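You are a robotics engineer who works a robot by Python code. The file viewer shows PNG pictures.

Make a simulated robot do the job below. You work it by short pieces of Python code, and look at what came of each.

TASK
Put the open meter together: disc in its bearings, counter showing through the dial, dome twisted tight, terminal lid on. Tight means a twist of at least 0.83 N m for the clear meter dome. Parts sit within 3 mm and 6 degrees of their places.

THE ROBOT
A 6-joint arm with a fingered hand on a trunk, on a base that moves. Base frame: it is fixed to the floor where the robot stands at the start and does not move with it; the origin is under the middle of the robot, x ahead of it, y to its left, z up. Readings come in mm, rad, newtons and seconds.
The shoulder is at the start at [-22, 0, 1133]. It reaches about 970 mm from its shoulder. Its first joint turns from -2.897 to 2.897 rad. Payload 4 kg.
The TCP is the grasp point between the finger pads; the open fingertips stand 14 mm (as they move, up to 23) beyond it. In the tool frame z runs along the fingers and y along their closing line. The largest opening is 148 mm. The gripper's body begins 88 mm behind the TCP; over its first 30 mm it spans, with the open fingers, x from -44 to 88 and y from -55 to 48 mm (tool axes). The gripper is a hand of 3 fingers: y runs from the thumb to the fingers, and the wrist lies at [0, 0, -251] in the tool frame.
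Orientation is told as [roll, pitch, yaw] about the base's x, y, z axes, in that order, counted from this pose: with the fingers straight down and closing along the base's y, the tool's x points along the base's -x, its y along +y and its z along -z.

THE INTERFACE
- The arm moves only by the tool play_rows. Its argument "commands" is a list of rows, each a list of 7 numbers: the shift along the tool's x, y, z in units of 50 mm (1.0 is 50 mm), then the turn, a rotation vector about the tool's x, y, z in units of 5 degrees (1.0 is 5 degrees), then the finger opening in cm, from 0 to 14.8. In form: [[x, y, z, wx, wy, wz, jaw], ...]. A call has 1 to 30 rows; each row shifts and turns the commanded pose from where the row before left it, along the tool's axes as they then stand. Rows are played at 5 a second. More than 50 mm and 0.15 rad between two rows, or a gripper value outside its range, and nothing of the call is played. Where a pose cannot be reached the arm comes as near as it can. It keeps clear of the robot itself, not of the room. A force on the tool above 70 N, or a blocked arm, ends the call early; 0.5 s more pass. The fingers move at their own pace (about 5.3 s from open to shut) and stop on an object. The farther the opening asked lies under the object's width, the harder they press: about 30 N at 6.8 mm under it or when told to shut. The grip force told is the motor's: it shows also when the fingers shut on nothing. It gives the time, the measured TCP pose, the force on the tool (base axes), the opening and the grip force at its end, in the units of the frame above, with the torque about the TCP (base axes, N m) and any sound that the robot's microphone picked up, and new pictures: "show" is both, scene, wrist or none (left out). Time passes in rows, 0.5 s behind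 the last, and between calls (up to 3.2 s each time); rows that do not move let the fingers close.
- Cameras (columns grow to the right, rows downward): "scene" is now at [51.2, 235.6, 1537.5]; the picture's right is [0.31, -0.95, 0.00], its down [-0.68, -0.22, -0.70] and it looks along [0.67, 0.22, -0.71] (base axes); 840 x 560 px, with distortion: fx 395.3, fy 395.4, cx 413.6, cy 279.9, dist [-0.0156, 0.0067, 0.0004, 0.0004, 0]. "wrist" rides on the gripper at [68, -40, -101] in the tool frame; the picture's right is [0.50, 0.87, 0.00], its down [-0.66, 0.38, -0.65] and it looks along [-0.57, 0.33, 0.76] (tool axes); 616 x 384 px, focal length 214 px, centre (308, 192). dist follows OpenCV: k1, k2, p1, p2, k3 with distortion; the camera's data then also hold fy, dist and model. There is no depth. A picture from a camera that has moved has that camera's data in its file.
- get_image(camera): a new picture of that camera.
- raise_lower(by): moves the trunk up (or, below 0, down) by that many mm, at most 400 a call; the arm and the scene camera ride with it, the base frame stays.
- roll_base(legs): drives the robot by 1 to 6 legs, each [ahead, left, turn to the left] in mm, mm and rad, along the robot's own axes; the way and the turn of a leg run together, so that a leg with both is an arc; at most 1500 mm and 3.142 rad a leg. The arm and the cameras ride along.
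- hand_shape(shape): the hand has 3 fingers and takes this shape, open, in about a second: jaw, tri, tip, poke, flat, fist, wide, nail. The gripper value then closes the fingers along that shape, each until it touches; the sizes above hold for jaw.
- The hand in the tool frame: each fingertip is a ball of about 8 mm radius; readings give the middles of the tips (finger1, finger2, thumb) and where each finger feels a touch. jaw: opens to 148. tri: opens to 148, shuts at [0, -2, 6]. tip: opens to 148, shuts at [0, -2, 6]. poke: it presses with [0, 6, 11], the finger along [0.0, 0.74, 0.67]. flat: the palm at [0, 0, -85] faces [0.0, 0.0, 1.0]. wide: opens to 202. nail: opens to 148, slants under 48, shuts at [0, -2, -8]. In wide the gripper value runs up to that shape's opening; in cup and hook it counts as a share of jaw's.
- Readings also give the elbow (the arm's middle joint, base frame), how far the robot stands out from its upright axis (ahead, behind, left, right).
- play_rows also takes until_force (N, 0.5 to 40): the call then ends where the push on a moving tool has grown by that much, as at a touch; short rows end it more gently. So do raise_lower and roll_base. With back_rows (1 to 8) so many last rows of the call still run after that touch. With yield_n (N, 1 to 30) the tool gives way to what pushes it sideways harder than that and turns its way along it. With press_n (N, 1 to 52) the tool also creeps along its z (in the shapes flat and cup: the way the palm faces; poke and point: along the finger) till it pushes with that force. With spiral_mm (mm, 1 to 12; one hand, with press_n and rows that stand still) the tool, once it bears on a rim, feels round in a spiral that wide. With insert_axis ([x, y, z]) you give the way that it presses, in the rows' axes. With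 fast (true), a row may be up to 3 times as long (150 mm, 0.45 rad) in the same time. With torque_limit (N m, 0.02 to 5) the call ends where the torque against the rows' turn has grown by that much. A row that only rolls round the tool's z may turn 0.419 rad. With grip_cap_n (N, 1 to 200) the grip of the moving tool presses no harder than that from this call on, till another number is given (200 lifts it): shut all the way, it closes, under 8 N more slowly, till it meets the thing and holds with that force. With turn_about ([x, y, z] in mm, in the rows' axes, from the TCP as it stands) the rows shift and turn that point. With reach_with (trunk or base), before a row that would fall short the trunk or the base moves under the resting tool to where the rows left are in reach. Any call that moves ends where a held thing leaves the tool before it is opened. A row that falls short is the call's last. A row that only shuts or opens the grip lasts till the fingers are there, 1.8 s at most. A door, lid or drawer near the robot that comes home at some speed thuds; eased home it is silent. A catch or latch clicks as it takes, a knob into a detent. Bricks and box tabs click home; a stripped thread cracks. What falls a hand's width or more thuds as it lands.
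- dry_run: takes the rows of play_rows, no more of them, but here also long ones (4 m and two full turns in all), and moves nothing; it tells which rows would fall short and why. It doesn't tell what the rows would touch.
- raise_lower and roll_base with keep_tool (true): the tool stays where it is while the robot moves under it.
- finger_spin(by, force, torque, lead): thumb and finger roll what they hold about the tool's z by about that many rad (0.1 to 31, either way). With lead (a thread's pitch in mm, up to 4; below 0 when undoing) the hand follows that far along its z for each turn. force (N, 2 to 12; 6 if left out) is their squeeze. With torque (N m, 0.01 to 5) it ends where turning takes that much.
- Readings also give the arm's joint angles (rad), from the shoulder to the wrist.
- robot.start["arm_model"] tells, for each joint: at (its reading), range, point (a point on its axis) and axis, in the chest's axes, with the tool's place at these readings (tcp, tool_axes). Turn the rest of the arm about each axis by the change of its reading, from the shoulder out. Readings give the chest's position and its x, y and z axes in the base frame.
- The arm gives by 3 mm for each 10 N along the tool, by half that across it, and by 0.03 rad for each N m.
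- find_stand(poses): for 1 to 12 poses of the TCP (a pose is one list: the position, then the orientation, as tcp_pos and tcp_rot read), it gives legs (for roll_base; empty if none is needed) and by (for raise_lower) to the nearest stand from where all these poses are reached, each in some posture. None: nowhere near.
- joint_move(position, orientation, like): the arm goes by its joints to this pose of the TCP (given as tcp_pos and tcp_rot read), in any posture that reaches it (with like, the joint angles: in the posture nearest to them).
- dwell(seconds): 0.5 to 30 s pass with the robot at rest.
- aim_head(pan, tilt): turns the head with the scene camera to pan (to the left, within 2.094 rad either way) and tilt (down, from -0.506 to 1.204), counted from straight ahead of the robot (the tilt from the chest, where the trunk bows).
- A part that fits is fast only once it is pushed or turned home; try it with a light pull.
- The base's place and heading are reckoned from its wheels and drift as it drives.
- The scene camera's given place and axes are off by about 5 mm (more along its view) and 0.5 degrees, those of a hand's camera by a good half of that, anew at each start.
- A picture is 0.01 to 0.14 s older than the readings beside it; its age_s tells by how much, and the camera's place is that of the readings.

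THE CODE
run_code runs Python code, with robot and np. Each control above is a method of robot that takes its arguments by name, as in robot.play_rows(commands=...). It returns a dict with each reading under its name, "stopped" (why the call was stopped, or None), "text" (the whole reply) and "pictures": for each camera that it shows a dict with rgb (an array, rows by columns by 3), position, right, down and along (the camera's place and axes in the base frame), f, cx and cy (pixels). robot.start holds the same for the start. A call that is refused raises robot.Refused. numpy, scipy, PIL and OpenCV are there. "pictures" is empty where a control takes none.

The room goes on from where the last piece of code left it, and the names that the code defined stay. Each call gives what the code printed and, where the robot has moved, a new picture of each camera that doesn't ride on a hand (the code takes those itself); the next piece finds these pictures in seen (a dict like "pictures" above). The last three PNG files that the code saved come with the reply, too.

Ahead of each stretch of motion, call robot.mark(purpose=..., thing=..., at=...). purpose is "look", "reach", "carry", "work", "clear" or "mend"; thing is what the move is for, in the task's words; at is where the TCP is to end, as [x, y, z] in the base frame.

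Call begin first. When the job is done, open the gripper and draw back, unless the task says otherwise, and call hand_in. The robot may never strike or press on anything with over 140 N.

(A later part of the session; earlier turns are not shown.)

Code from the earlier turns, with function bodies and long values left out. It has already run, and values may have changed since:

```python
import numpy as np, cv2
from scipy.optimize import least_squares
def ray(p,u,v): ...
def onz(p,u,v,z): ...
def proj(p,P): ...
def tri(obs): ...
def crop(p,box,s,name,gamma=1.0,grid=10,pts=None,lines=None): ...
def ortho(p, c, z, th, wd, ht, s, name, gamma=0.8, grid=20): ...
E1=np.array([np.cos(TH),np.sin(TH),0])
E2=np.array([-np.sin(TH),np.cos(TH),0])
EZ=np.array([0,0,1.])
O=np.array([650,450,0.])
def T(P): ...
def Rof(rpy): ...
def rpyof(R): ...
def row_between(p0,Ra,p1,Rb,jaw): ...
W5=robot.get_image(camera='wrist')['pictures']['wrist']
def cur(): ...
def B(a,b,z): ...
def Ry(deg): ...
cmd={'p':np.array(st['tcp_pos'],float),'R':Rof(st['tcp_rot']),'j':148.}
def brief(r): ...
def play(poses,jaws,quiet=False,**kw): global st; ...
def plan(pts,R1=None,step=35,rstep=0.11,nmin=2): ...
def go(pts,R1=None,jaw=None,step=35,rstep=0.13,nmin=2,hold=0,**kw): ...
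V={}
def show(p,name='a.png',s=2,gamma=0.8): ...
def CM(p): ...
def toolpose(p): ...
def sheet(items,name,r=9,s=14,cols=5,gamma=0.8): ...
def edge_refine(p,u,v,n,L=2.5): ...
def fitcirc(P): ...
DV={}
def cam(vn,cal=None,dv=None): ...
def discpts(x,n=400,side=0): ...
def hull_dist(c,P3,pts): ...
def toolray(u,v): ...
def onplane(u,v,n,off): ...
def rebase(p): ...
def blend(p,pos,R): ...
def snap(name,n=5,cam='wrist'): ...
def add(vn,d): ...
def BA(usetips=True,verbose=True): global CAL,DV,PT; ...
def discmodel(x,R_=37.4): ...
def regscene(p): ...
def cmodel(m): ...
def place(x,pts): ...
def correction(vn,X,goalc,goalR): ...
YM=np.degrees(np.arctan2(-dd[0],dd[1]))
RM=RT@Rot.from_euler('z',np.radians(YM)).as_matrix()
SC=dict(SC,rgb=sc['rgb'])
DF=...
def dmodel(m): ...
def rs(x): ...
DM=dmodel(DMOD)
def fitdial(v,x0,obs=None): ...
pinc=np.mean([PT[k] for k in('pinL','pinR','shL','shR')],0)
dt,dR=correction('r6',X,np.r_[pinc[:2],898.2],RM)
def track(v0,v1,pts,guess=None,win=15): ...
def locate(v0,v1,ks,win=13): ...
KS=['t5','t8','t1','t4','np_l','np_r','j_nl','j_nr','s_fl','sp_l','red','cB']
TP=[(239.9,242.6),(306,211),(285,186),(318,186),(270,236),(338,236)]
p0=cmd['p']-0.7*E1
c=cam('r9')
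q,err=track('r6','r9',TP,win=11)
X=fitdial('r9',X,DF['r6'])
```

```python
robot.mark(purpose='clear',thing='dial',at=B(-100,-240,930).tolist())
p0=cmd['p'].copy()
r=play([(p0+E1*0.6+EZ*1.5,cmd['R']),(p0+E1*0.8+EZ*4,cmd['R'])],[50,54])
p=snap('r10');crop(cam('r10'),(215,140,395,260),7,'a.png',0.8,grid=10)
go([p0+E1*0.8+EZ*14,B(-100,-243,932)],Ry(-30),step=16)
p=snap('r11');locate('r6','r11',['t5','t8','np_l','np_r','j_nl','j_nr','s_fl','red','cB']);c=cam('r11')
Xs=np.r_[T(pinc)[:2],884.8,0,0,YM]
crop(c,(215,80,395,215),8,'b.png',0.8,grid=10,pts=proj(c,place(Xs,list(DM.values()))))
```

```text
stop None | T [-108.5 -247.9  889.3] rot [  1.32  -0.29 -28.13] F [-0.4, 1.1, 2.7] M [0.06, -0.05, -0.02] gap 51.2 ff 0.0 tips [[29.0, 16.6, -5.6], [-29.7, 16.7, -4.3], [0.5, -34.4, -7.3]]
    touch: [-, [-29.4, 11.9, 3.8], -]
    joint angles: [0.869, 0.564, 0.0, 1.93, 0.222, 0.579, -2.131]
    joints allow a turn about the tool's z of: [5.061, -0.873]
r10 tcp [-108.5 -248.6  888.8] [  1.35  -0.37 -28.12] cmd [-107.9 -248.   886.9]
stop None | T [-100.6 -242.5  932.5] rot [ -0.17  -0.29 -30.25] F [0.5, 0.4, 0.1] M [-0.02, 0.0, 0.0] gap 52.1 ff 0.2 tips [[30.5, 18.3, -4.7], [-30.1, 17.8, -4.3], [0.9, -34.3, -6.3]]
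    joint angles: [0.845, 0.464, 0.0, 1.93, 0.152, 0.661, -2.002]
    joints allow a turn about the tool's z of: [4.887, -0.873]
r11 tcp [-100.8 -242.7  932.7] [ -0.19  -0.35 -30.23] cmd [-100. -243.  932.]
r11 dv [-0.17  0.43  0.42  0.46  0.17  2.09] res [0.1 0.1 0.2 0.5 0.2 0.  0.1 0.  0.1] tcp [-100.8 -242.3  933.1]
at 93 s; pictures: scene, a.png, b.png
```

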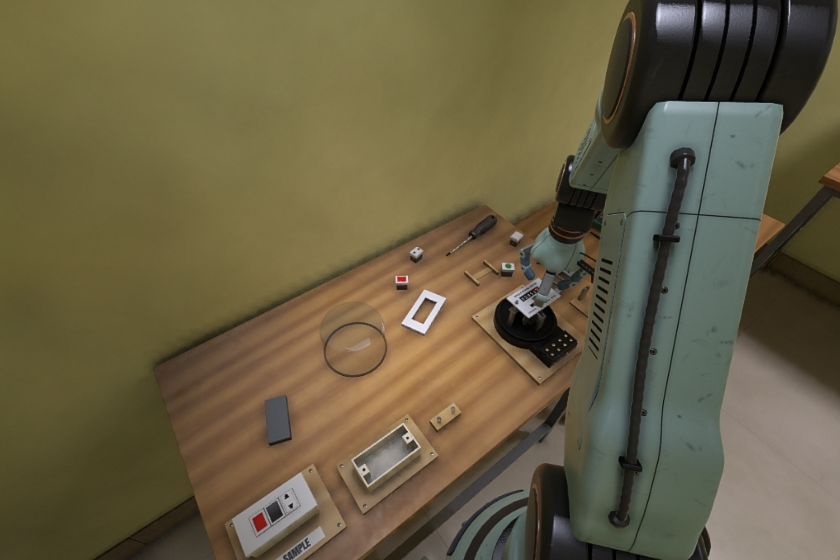

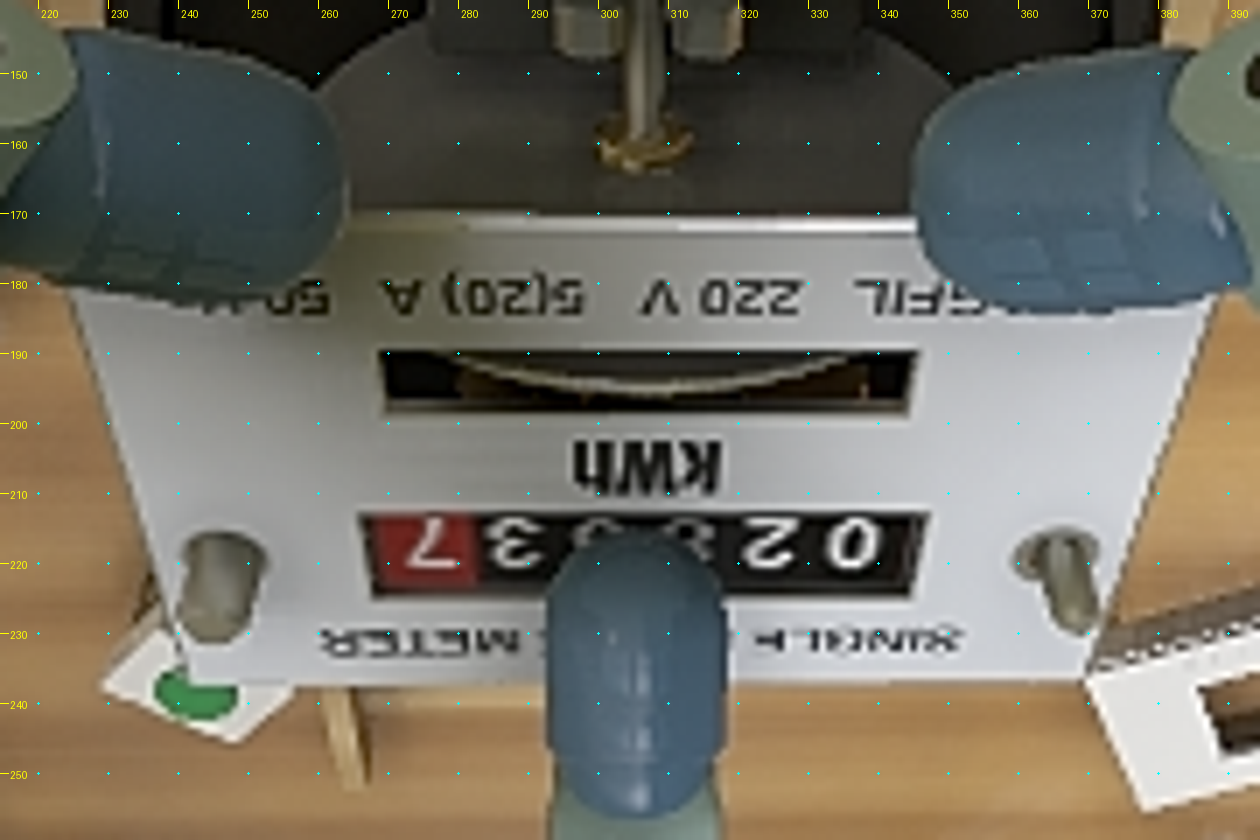

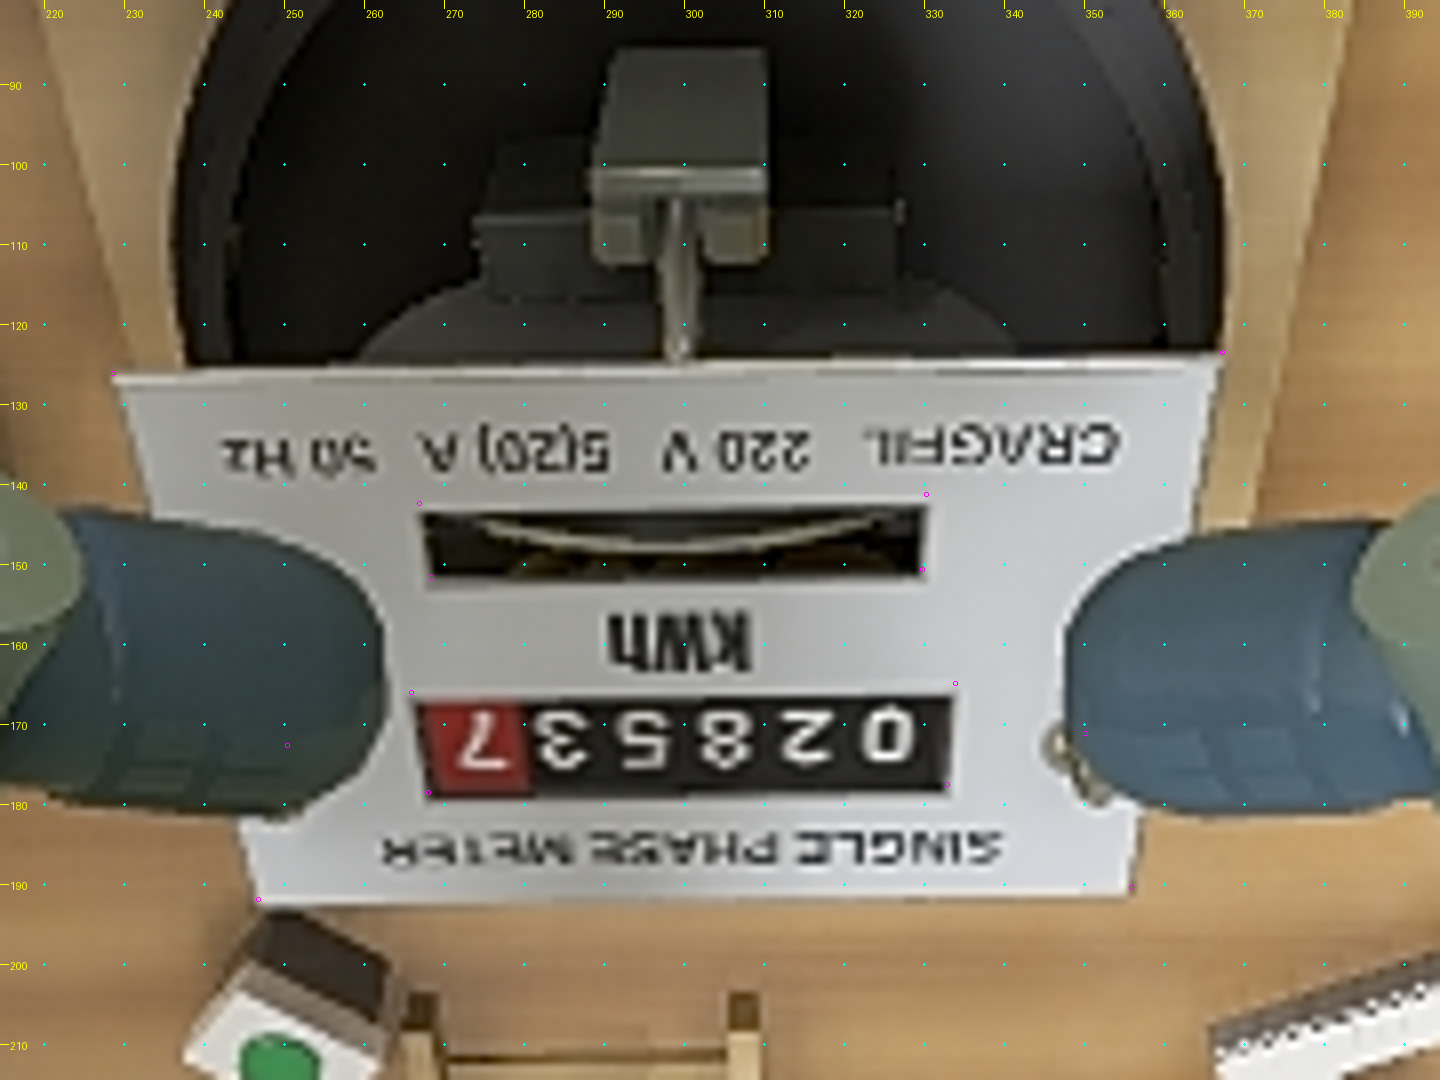

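```python
sc=snap('s5',n=12,cam='scene');SC=dict(SC,rgb=sc['rgb'])
def enh(p,box,k=3.0):
    a=np.asarray(p['rgb'],float).copy();x0,y0,x1,y1=box;m=np.median(a[y0:y1,x0:x1].reshape(-1,3),0)
    return np.clip((a-m)*k+128,0,255)
bx=(305,290,400,385);crop(enh(SC,bx),bx,12,'a.png',1.0)
bx=(275,85,375,195);crop(enh(W5,bx),bx,11,'b.png',1.0)
show(c,'c.png')
```

```text
at 93 s; pictures: a.png, b.png, c.png
```

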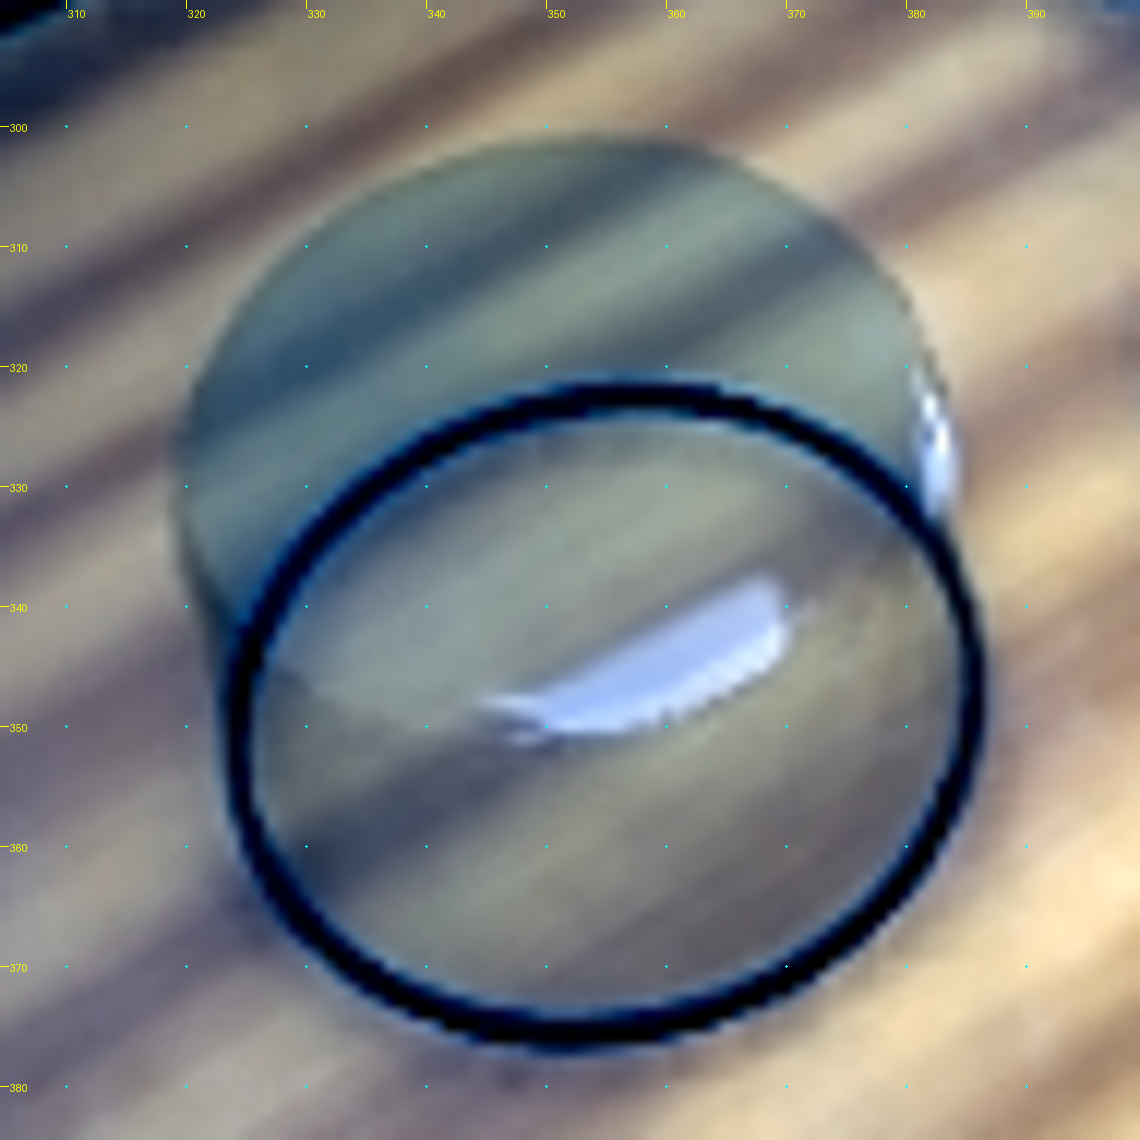

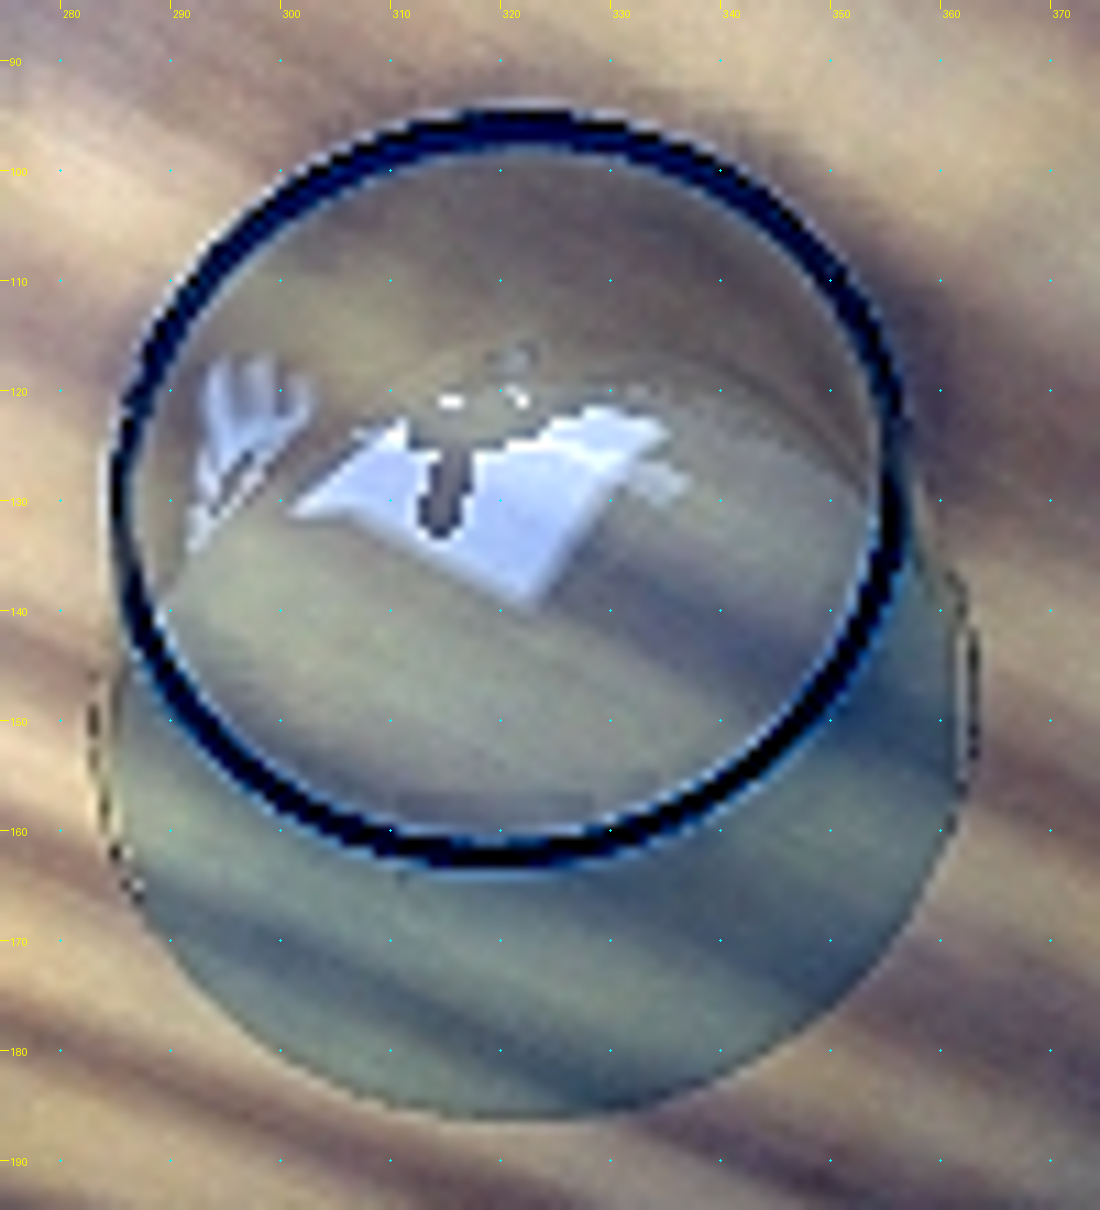

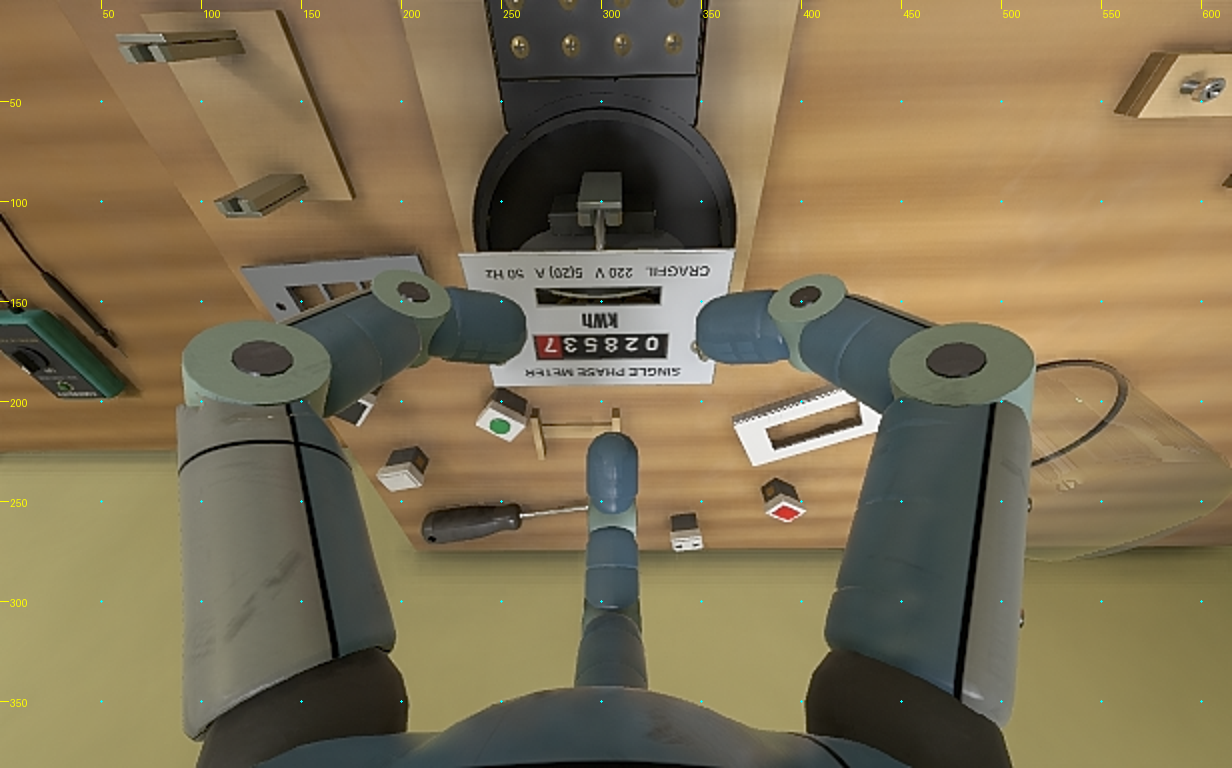

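```python
SC=dict(regscene(V['s1']),rgb=sc['rgb'])
def circ(a,b,z,r,n=360):
    t=np.linspace(0,2*np.pi,n);return B(a,b,z)+r*(np.cos(t)[:,None]*E1+np.sin(t)[:,None]*E2)
def circres(obs,a,b,z,r):
    out=[]
    for c_,pts in obs:
        for uv in pts:
            Q=onz(c_,*uv,z);out.append(np.linalg.norm(Q-B(a,b,z))-r)
    return np.array(out)
w5=cam('W5')
ring=[(SC,[(357,322.4),(340,326.7),(328,338.5),(324.4,352),(329,365),(340,373.3),(352,375.5),(370,371),(381.5,360.5),(385.5,347),(382,334),(370,324.8)]),(w5,[(322,96.2),(305,100.7),(290.5,114),(285.3,129),(290,146),(303,158.3),(319,162.3),(335,158.8),(349,147.5),(355.7,130),(351.5,112.5),(338,100.3)])]
s=least_squares(lambda x:circres(ring,*x),[80,100,783,66]);print('ring',s.x.round(1),s.fun.round(1))
top=[(SC,[(354,300.7),(340,303.3),(328,311),(321,321),(367,303.3),(377,311.3),(382.5,320)]),(w5,[(321,186.3),(305,183.3),(293,175),(285,163),(338,183.7),(350,176.5),(359,164.5)])]
s2=least_squares(lambda x:circres(top,s.x[0],s.x[1],*x),[870,63]);print('top',s2.x.round(1),s2.fun.round(1))
DOME=s.x
q=cam('r6');bx=(495,185,616,310)
crop(enh(q,bx,2),bx,9,'a.png',1.0,lines=[proj(q,circ(*s.x)),proj(q,circ(*s.x[:2],*s2.x))])
q=cam('m1');crop(q,(165,5,360,180),7,'b.png',0.55)
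q=cam('c1');crop(q,(185,222,350,325),9,'c.png',0.5)
```

```text
scene [  0.5  -2.3   2.3 -10.5   5.9   5.1] 4.7
ring [ 81.7 100.6 783.2  67. ] [ 0.2  0.9 -0.1 -0.2  0.   0.3  0.1  0.3  0.3 -0.5  0.4 -0.   0.3 -0.4 -0.3  0.5 -0.6 -0.4 -0.  -0.1 -0.2  0.  -0.1 -0.4]
top [867.8  63.7] [ 0.6  0.4 -0.3 -0.2  0.4 -1.2  1.3 -0.5 -0.2 -0.8  0.2  0.7  0.3 -0.7]
at 93 s; pictures: a.png, b.png, c.png
```

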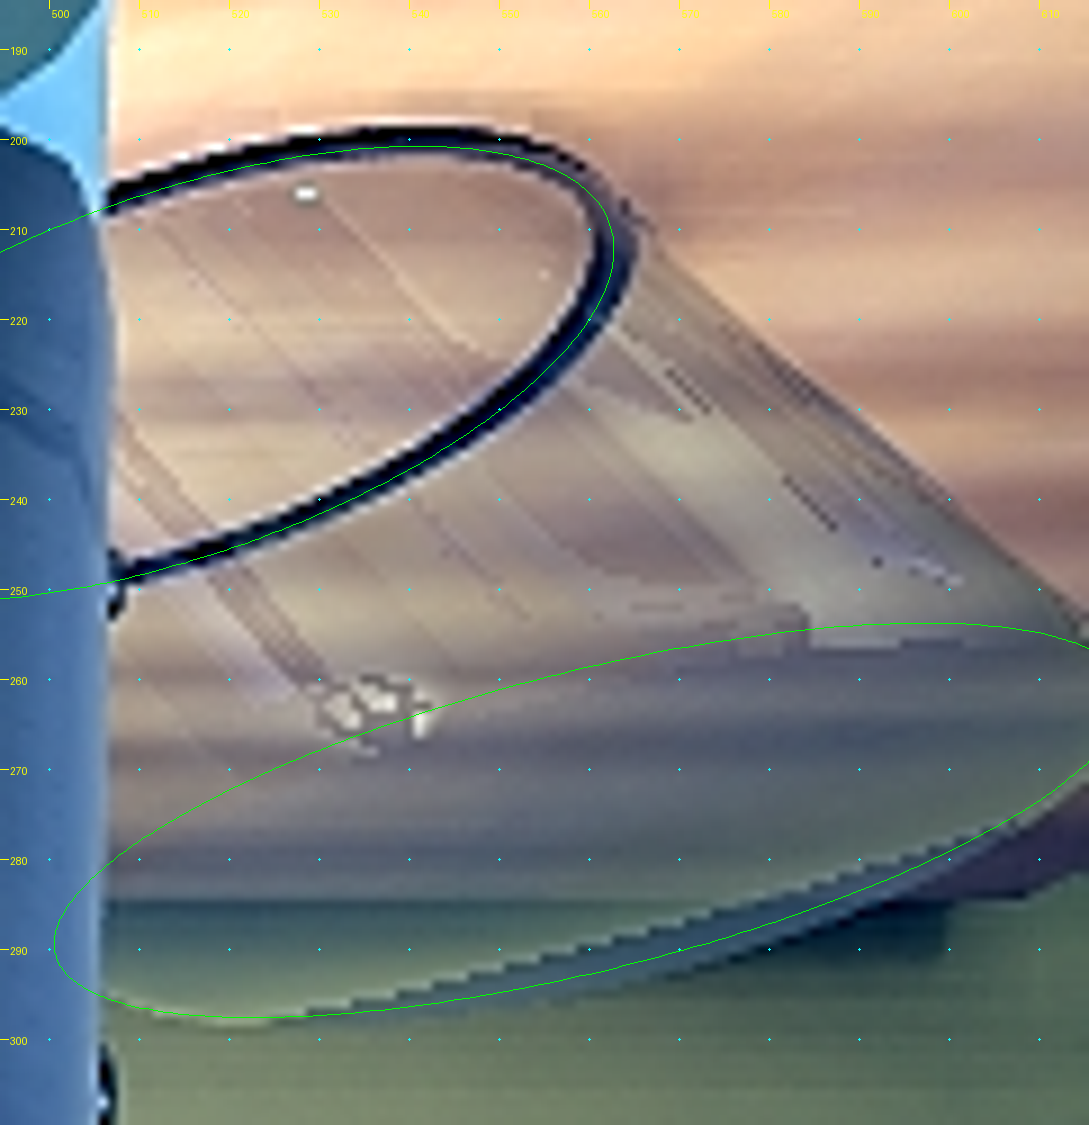

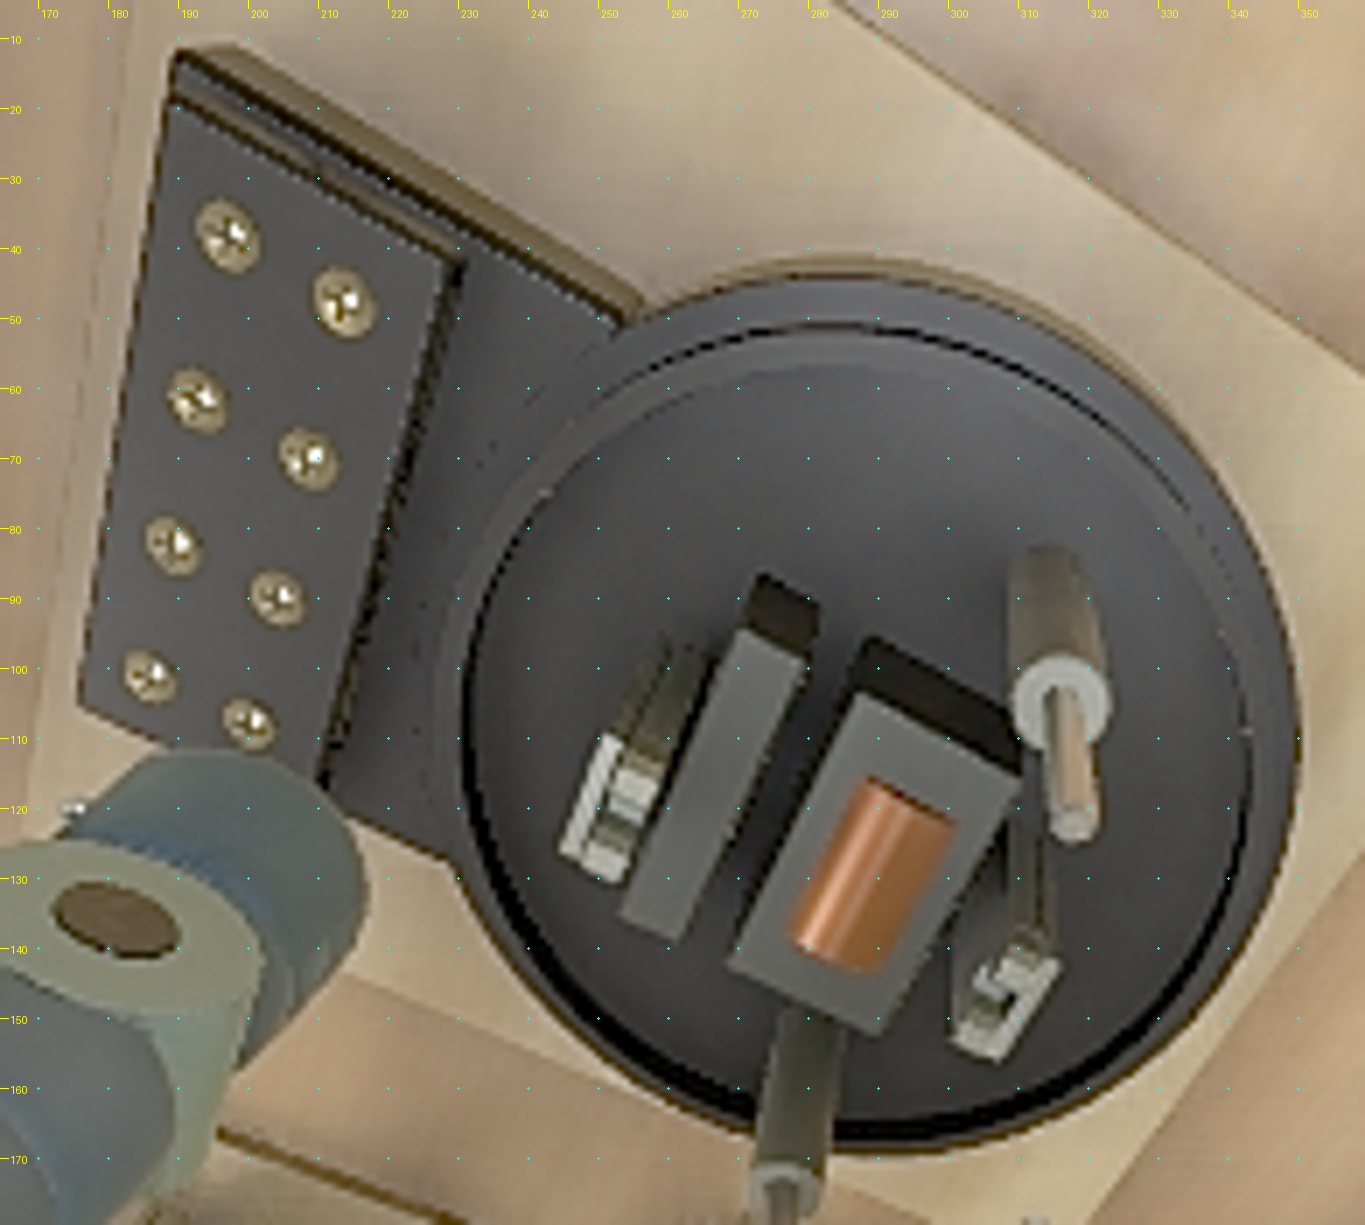

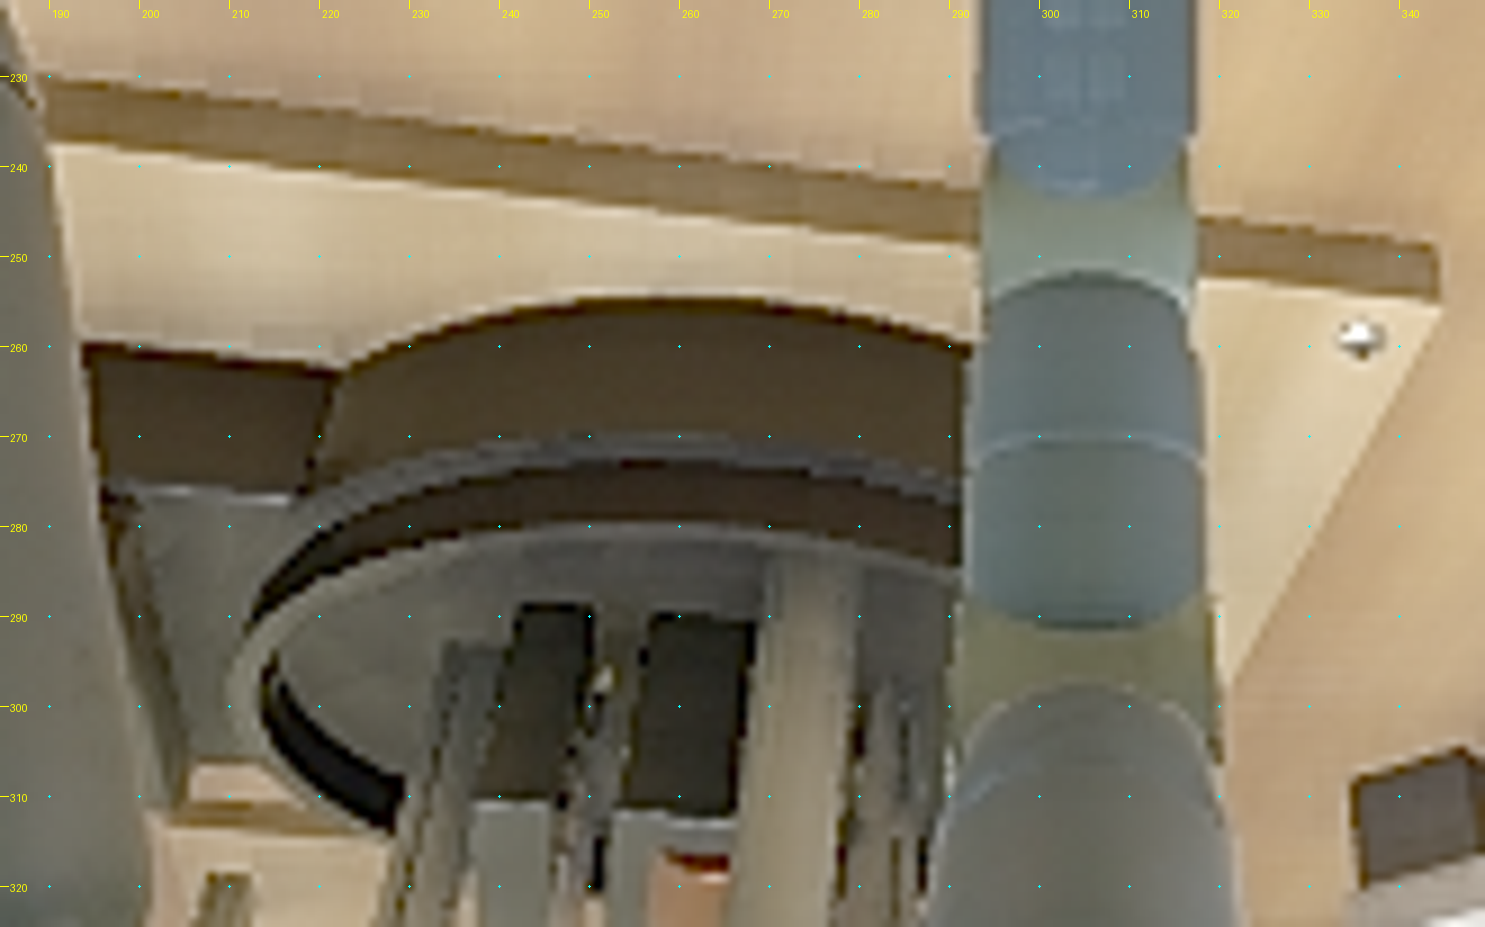

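```python
m_,c_=cam('m1'),cam('c1')
inner=[(m_,[(283,56.7),(260,61.5),(242,74.5),(232,94),(230.2,108),(234,130),(246,150),(262,162),(290,167.5),(315,161),(333,145),(343.3,120)]),(c_,[(213.4,299),(217,307),(225,312.5)])]
outer=[(m_,[(283,51.8),(260,57),(310,58),(330,73.5)]),(c_,[(260,279.5),(240,280.7),(222,285),(210,298),(280,282),(290,284.3),(220,311.3)])]
base=[(m_,[(283,44.3),(350.3,110),(230,130),(315,52),(340,77)]),(c_,[(260,269.8),(235,272),(290,275)])]
s=least_squares(lambda x:np.r_[circres(inner,x[0],x[1],x[2],x[3]),circres(outer,x[0],x[1],x[2],x[4]),circres(base,x[0],x[1],x[5],x[6])],[-88,-248,818,59,64,810,70]);print(s.x.round(1),s.fun.round(1));COL=s.x
print('bearing centre',T(np.mean([PT[k] for k in('np_l','np_r','fp_l','fp_r')],0)),'dial corners r',[np.linalg.norm((q-B(*COL[:3]))[:2]).round(1) for q in place(Xs,[DM[k] for k in('nl','fl','fr','nr')])])
for vn,bx,nm in (('r6',(220,40,395,170),'a.png'),('e1',(230,20,400,190),'b.png')):
    q=cam(vn);crop(q,bx,7,nm,0.5,lines=[proj(q,circ(COL[0],COL[1],COL[2],COL[3])),proj(q,circ(COL[0],COL[1],COL[2],COL[4])),proj(q,circ(COL[0],COL[1],COL[5],COL[6]))])
```

```text
[ -85.1 -247.5  817.8   61.    64.4  809.9   69.6] [-0.   0.1  0.3 -0.1 -0.5 -0.1  1.3  1.7 -0.3 -0.8 -0.9  0.6 -0.5 -0.1 -0.6  0.4 -0.1  0.5  0.1 -0.1 -0.5  0.4  0.1 -0.5  0.1 -0.3 -0.1  0.6 -0.6  0.5 -0.2
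  0.5 -0.1 -0.6]
bearing centre [ -88.9 -247.3  853.2] dial corners r [np.float64(58.9), np.float64(59.3), np.float64(59.3), np.float64(58.9)]
at 93 s; pictures: a.png, b.png
```

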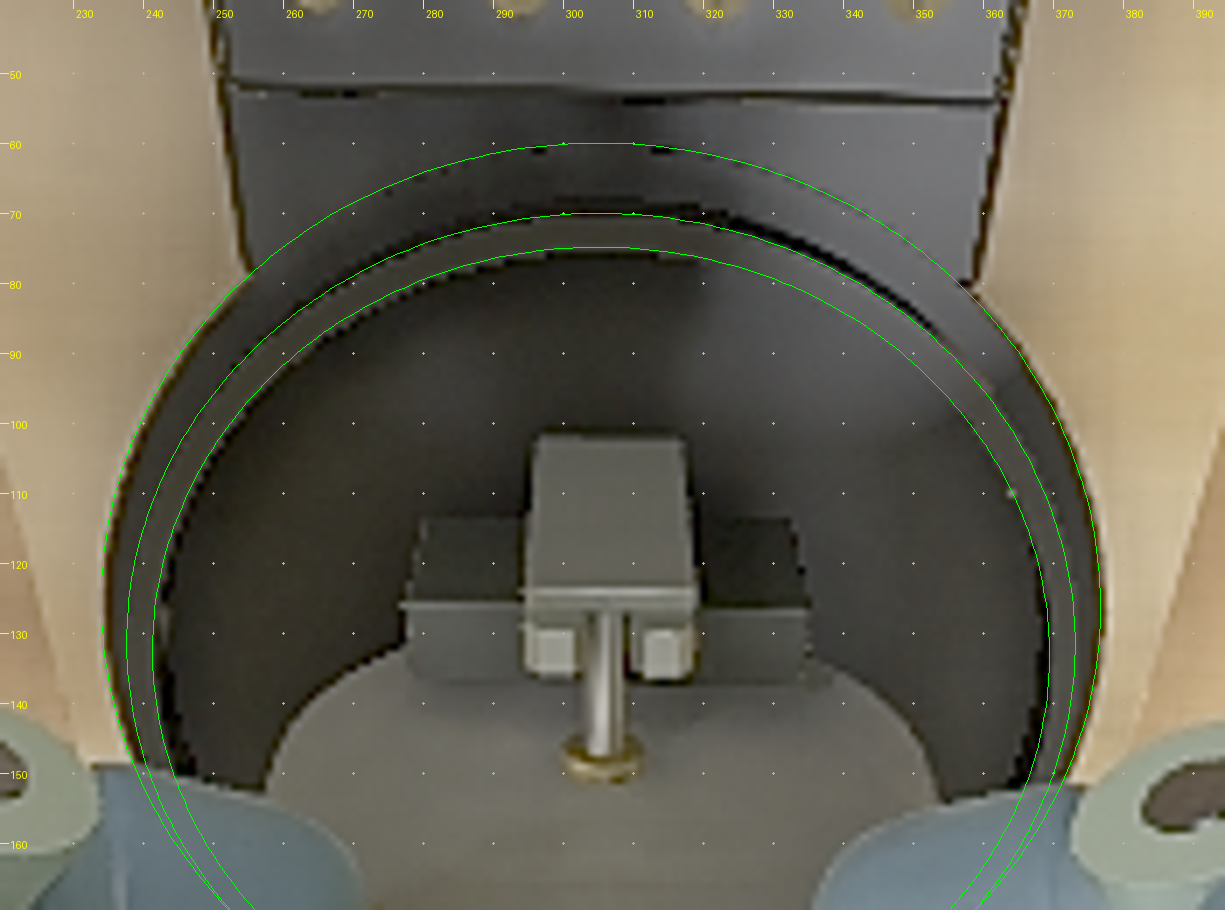

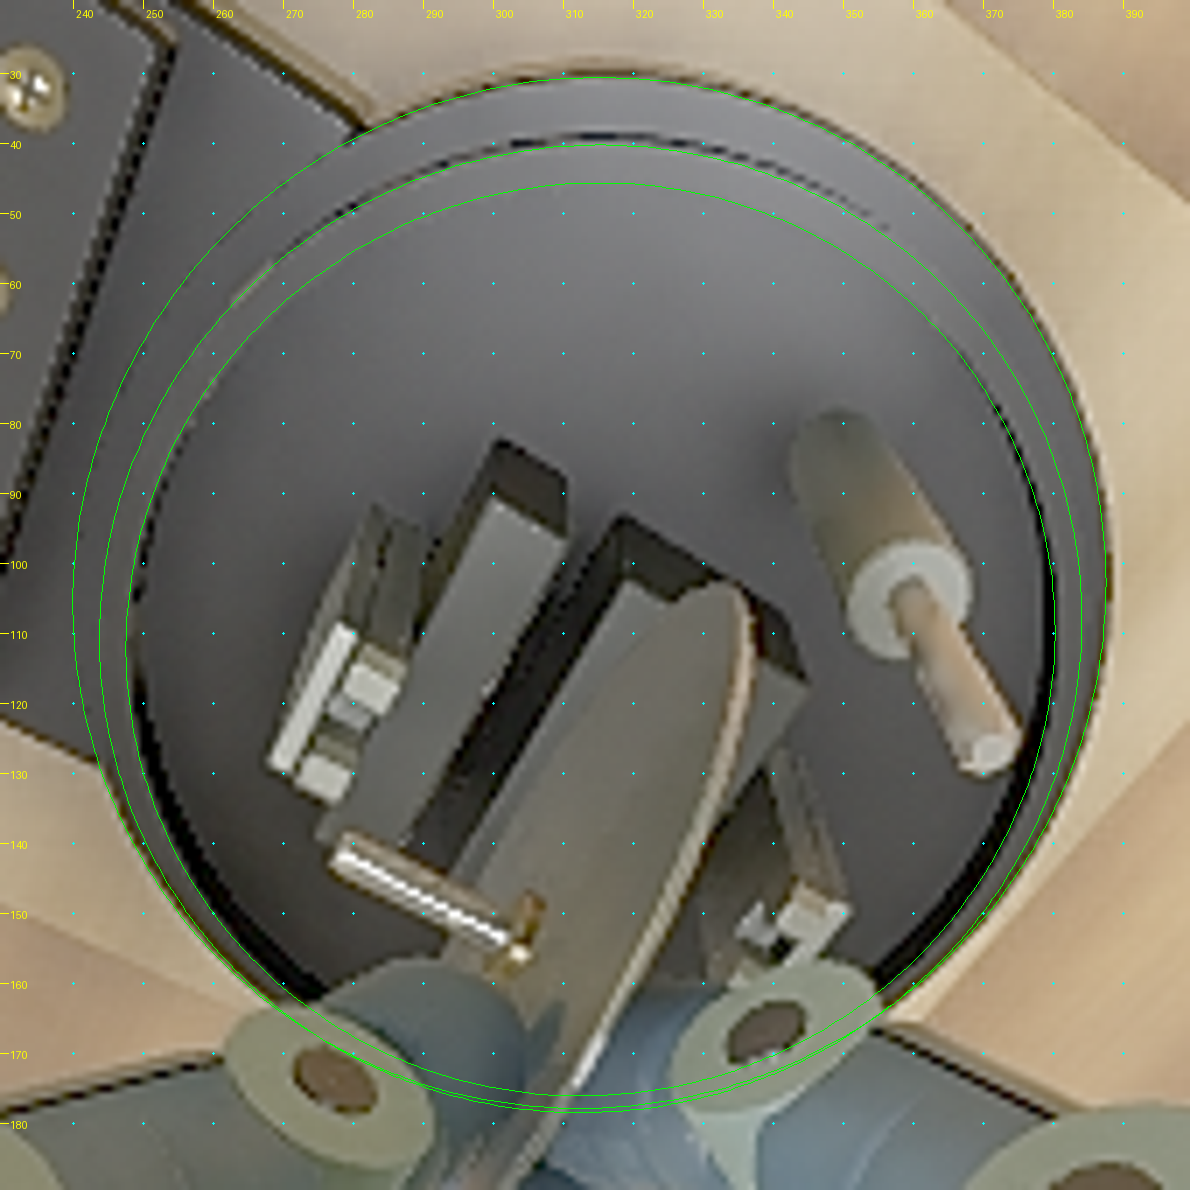

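```python
robot.mark(purpose='reach',thing='clear meter dome',at=B(81.7,100.6,859).tolist())
st=robot.hand_shape(shape='tri');brief(st)
go([B(-10,-75,935),B(70,78,918),B(81.7,100.6,893)],Ry(5),jaw=148,step=32,grip_cap_n=30)
p=snap('g1');c=cam('g1')
crop(c,(100,0,520,300),3,'a.png',0.8,grid=20,lines=[proj(c,circ(*DOME)),proj(c,circ(DOME[0],DOME[1],868,64))])
bx=(100,0,520,300);crop(enh(c,bx,2),bx,3,'b.png',1,grid=20)
```

```text
stop None | T [-100.7 -242.6  932.2] rot [ -0.06  -0.4  -30.14] F [-0.4, -0.1, 0.1] M [-0.02, 0.02, 0.0] gap 144.7 ff 0.0 tips [[70.1, 39.4, 6.5], [-70.7, 40.1, 5.9], [-0.2, -81.8, 6.2]]
    joint angles: [0.845, 0.466, 0.0, 1.93, 0.154, 0.661, -2.004]
stop None | T [ 81.   99.5 891.4] rot [0.   0.11 4.87] F [0.6, 0.6, 0.0] M [0.01, 0.01, 0.04] gap 148.0 ff 0.1 tips [[71.2, 40.8, 6.3], [-70.4, 40.6, 5.4], [-0.2, -81.8, 6.2]]
    joint angles: [0.014, 0.56, 0.0, 1.824, 0.003, 0.634, -1.669]
    joints allow a turn about the tool's z of: [4.538, -1.222]
g1 tcp [ 80.9  98.8 891.9] [0.02 0.01 4.81] cmd [ 81.7 100.6 893. ]
at 98 s; pictures: scene, a.png, b.png
```

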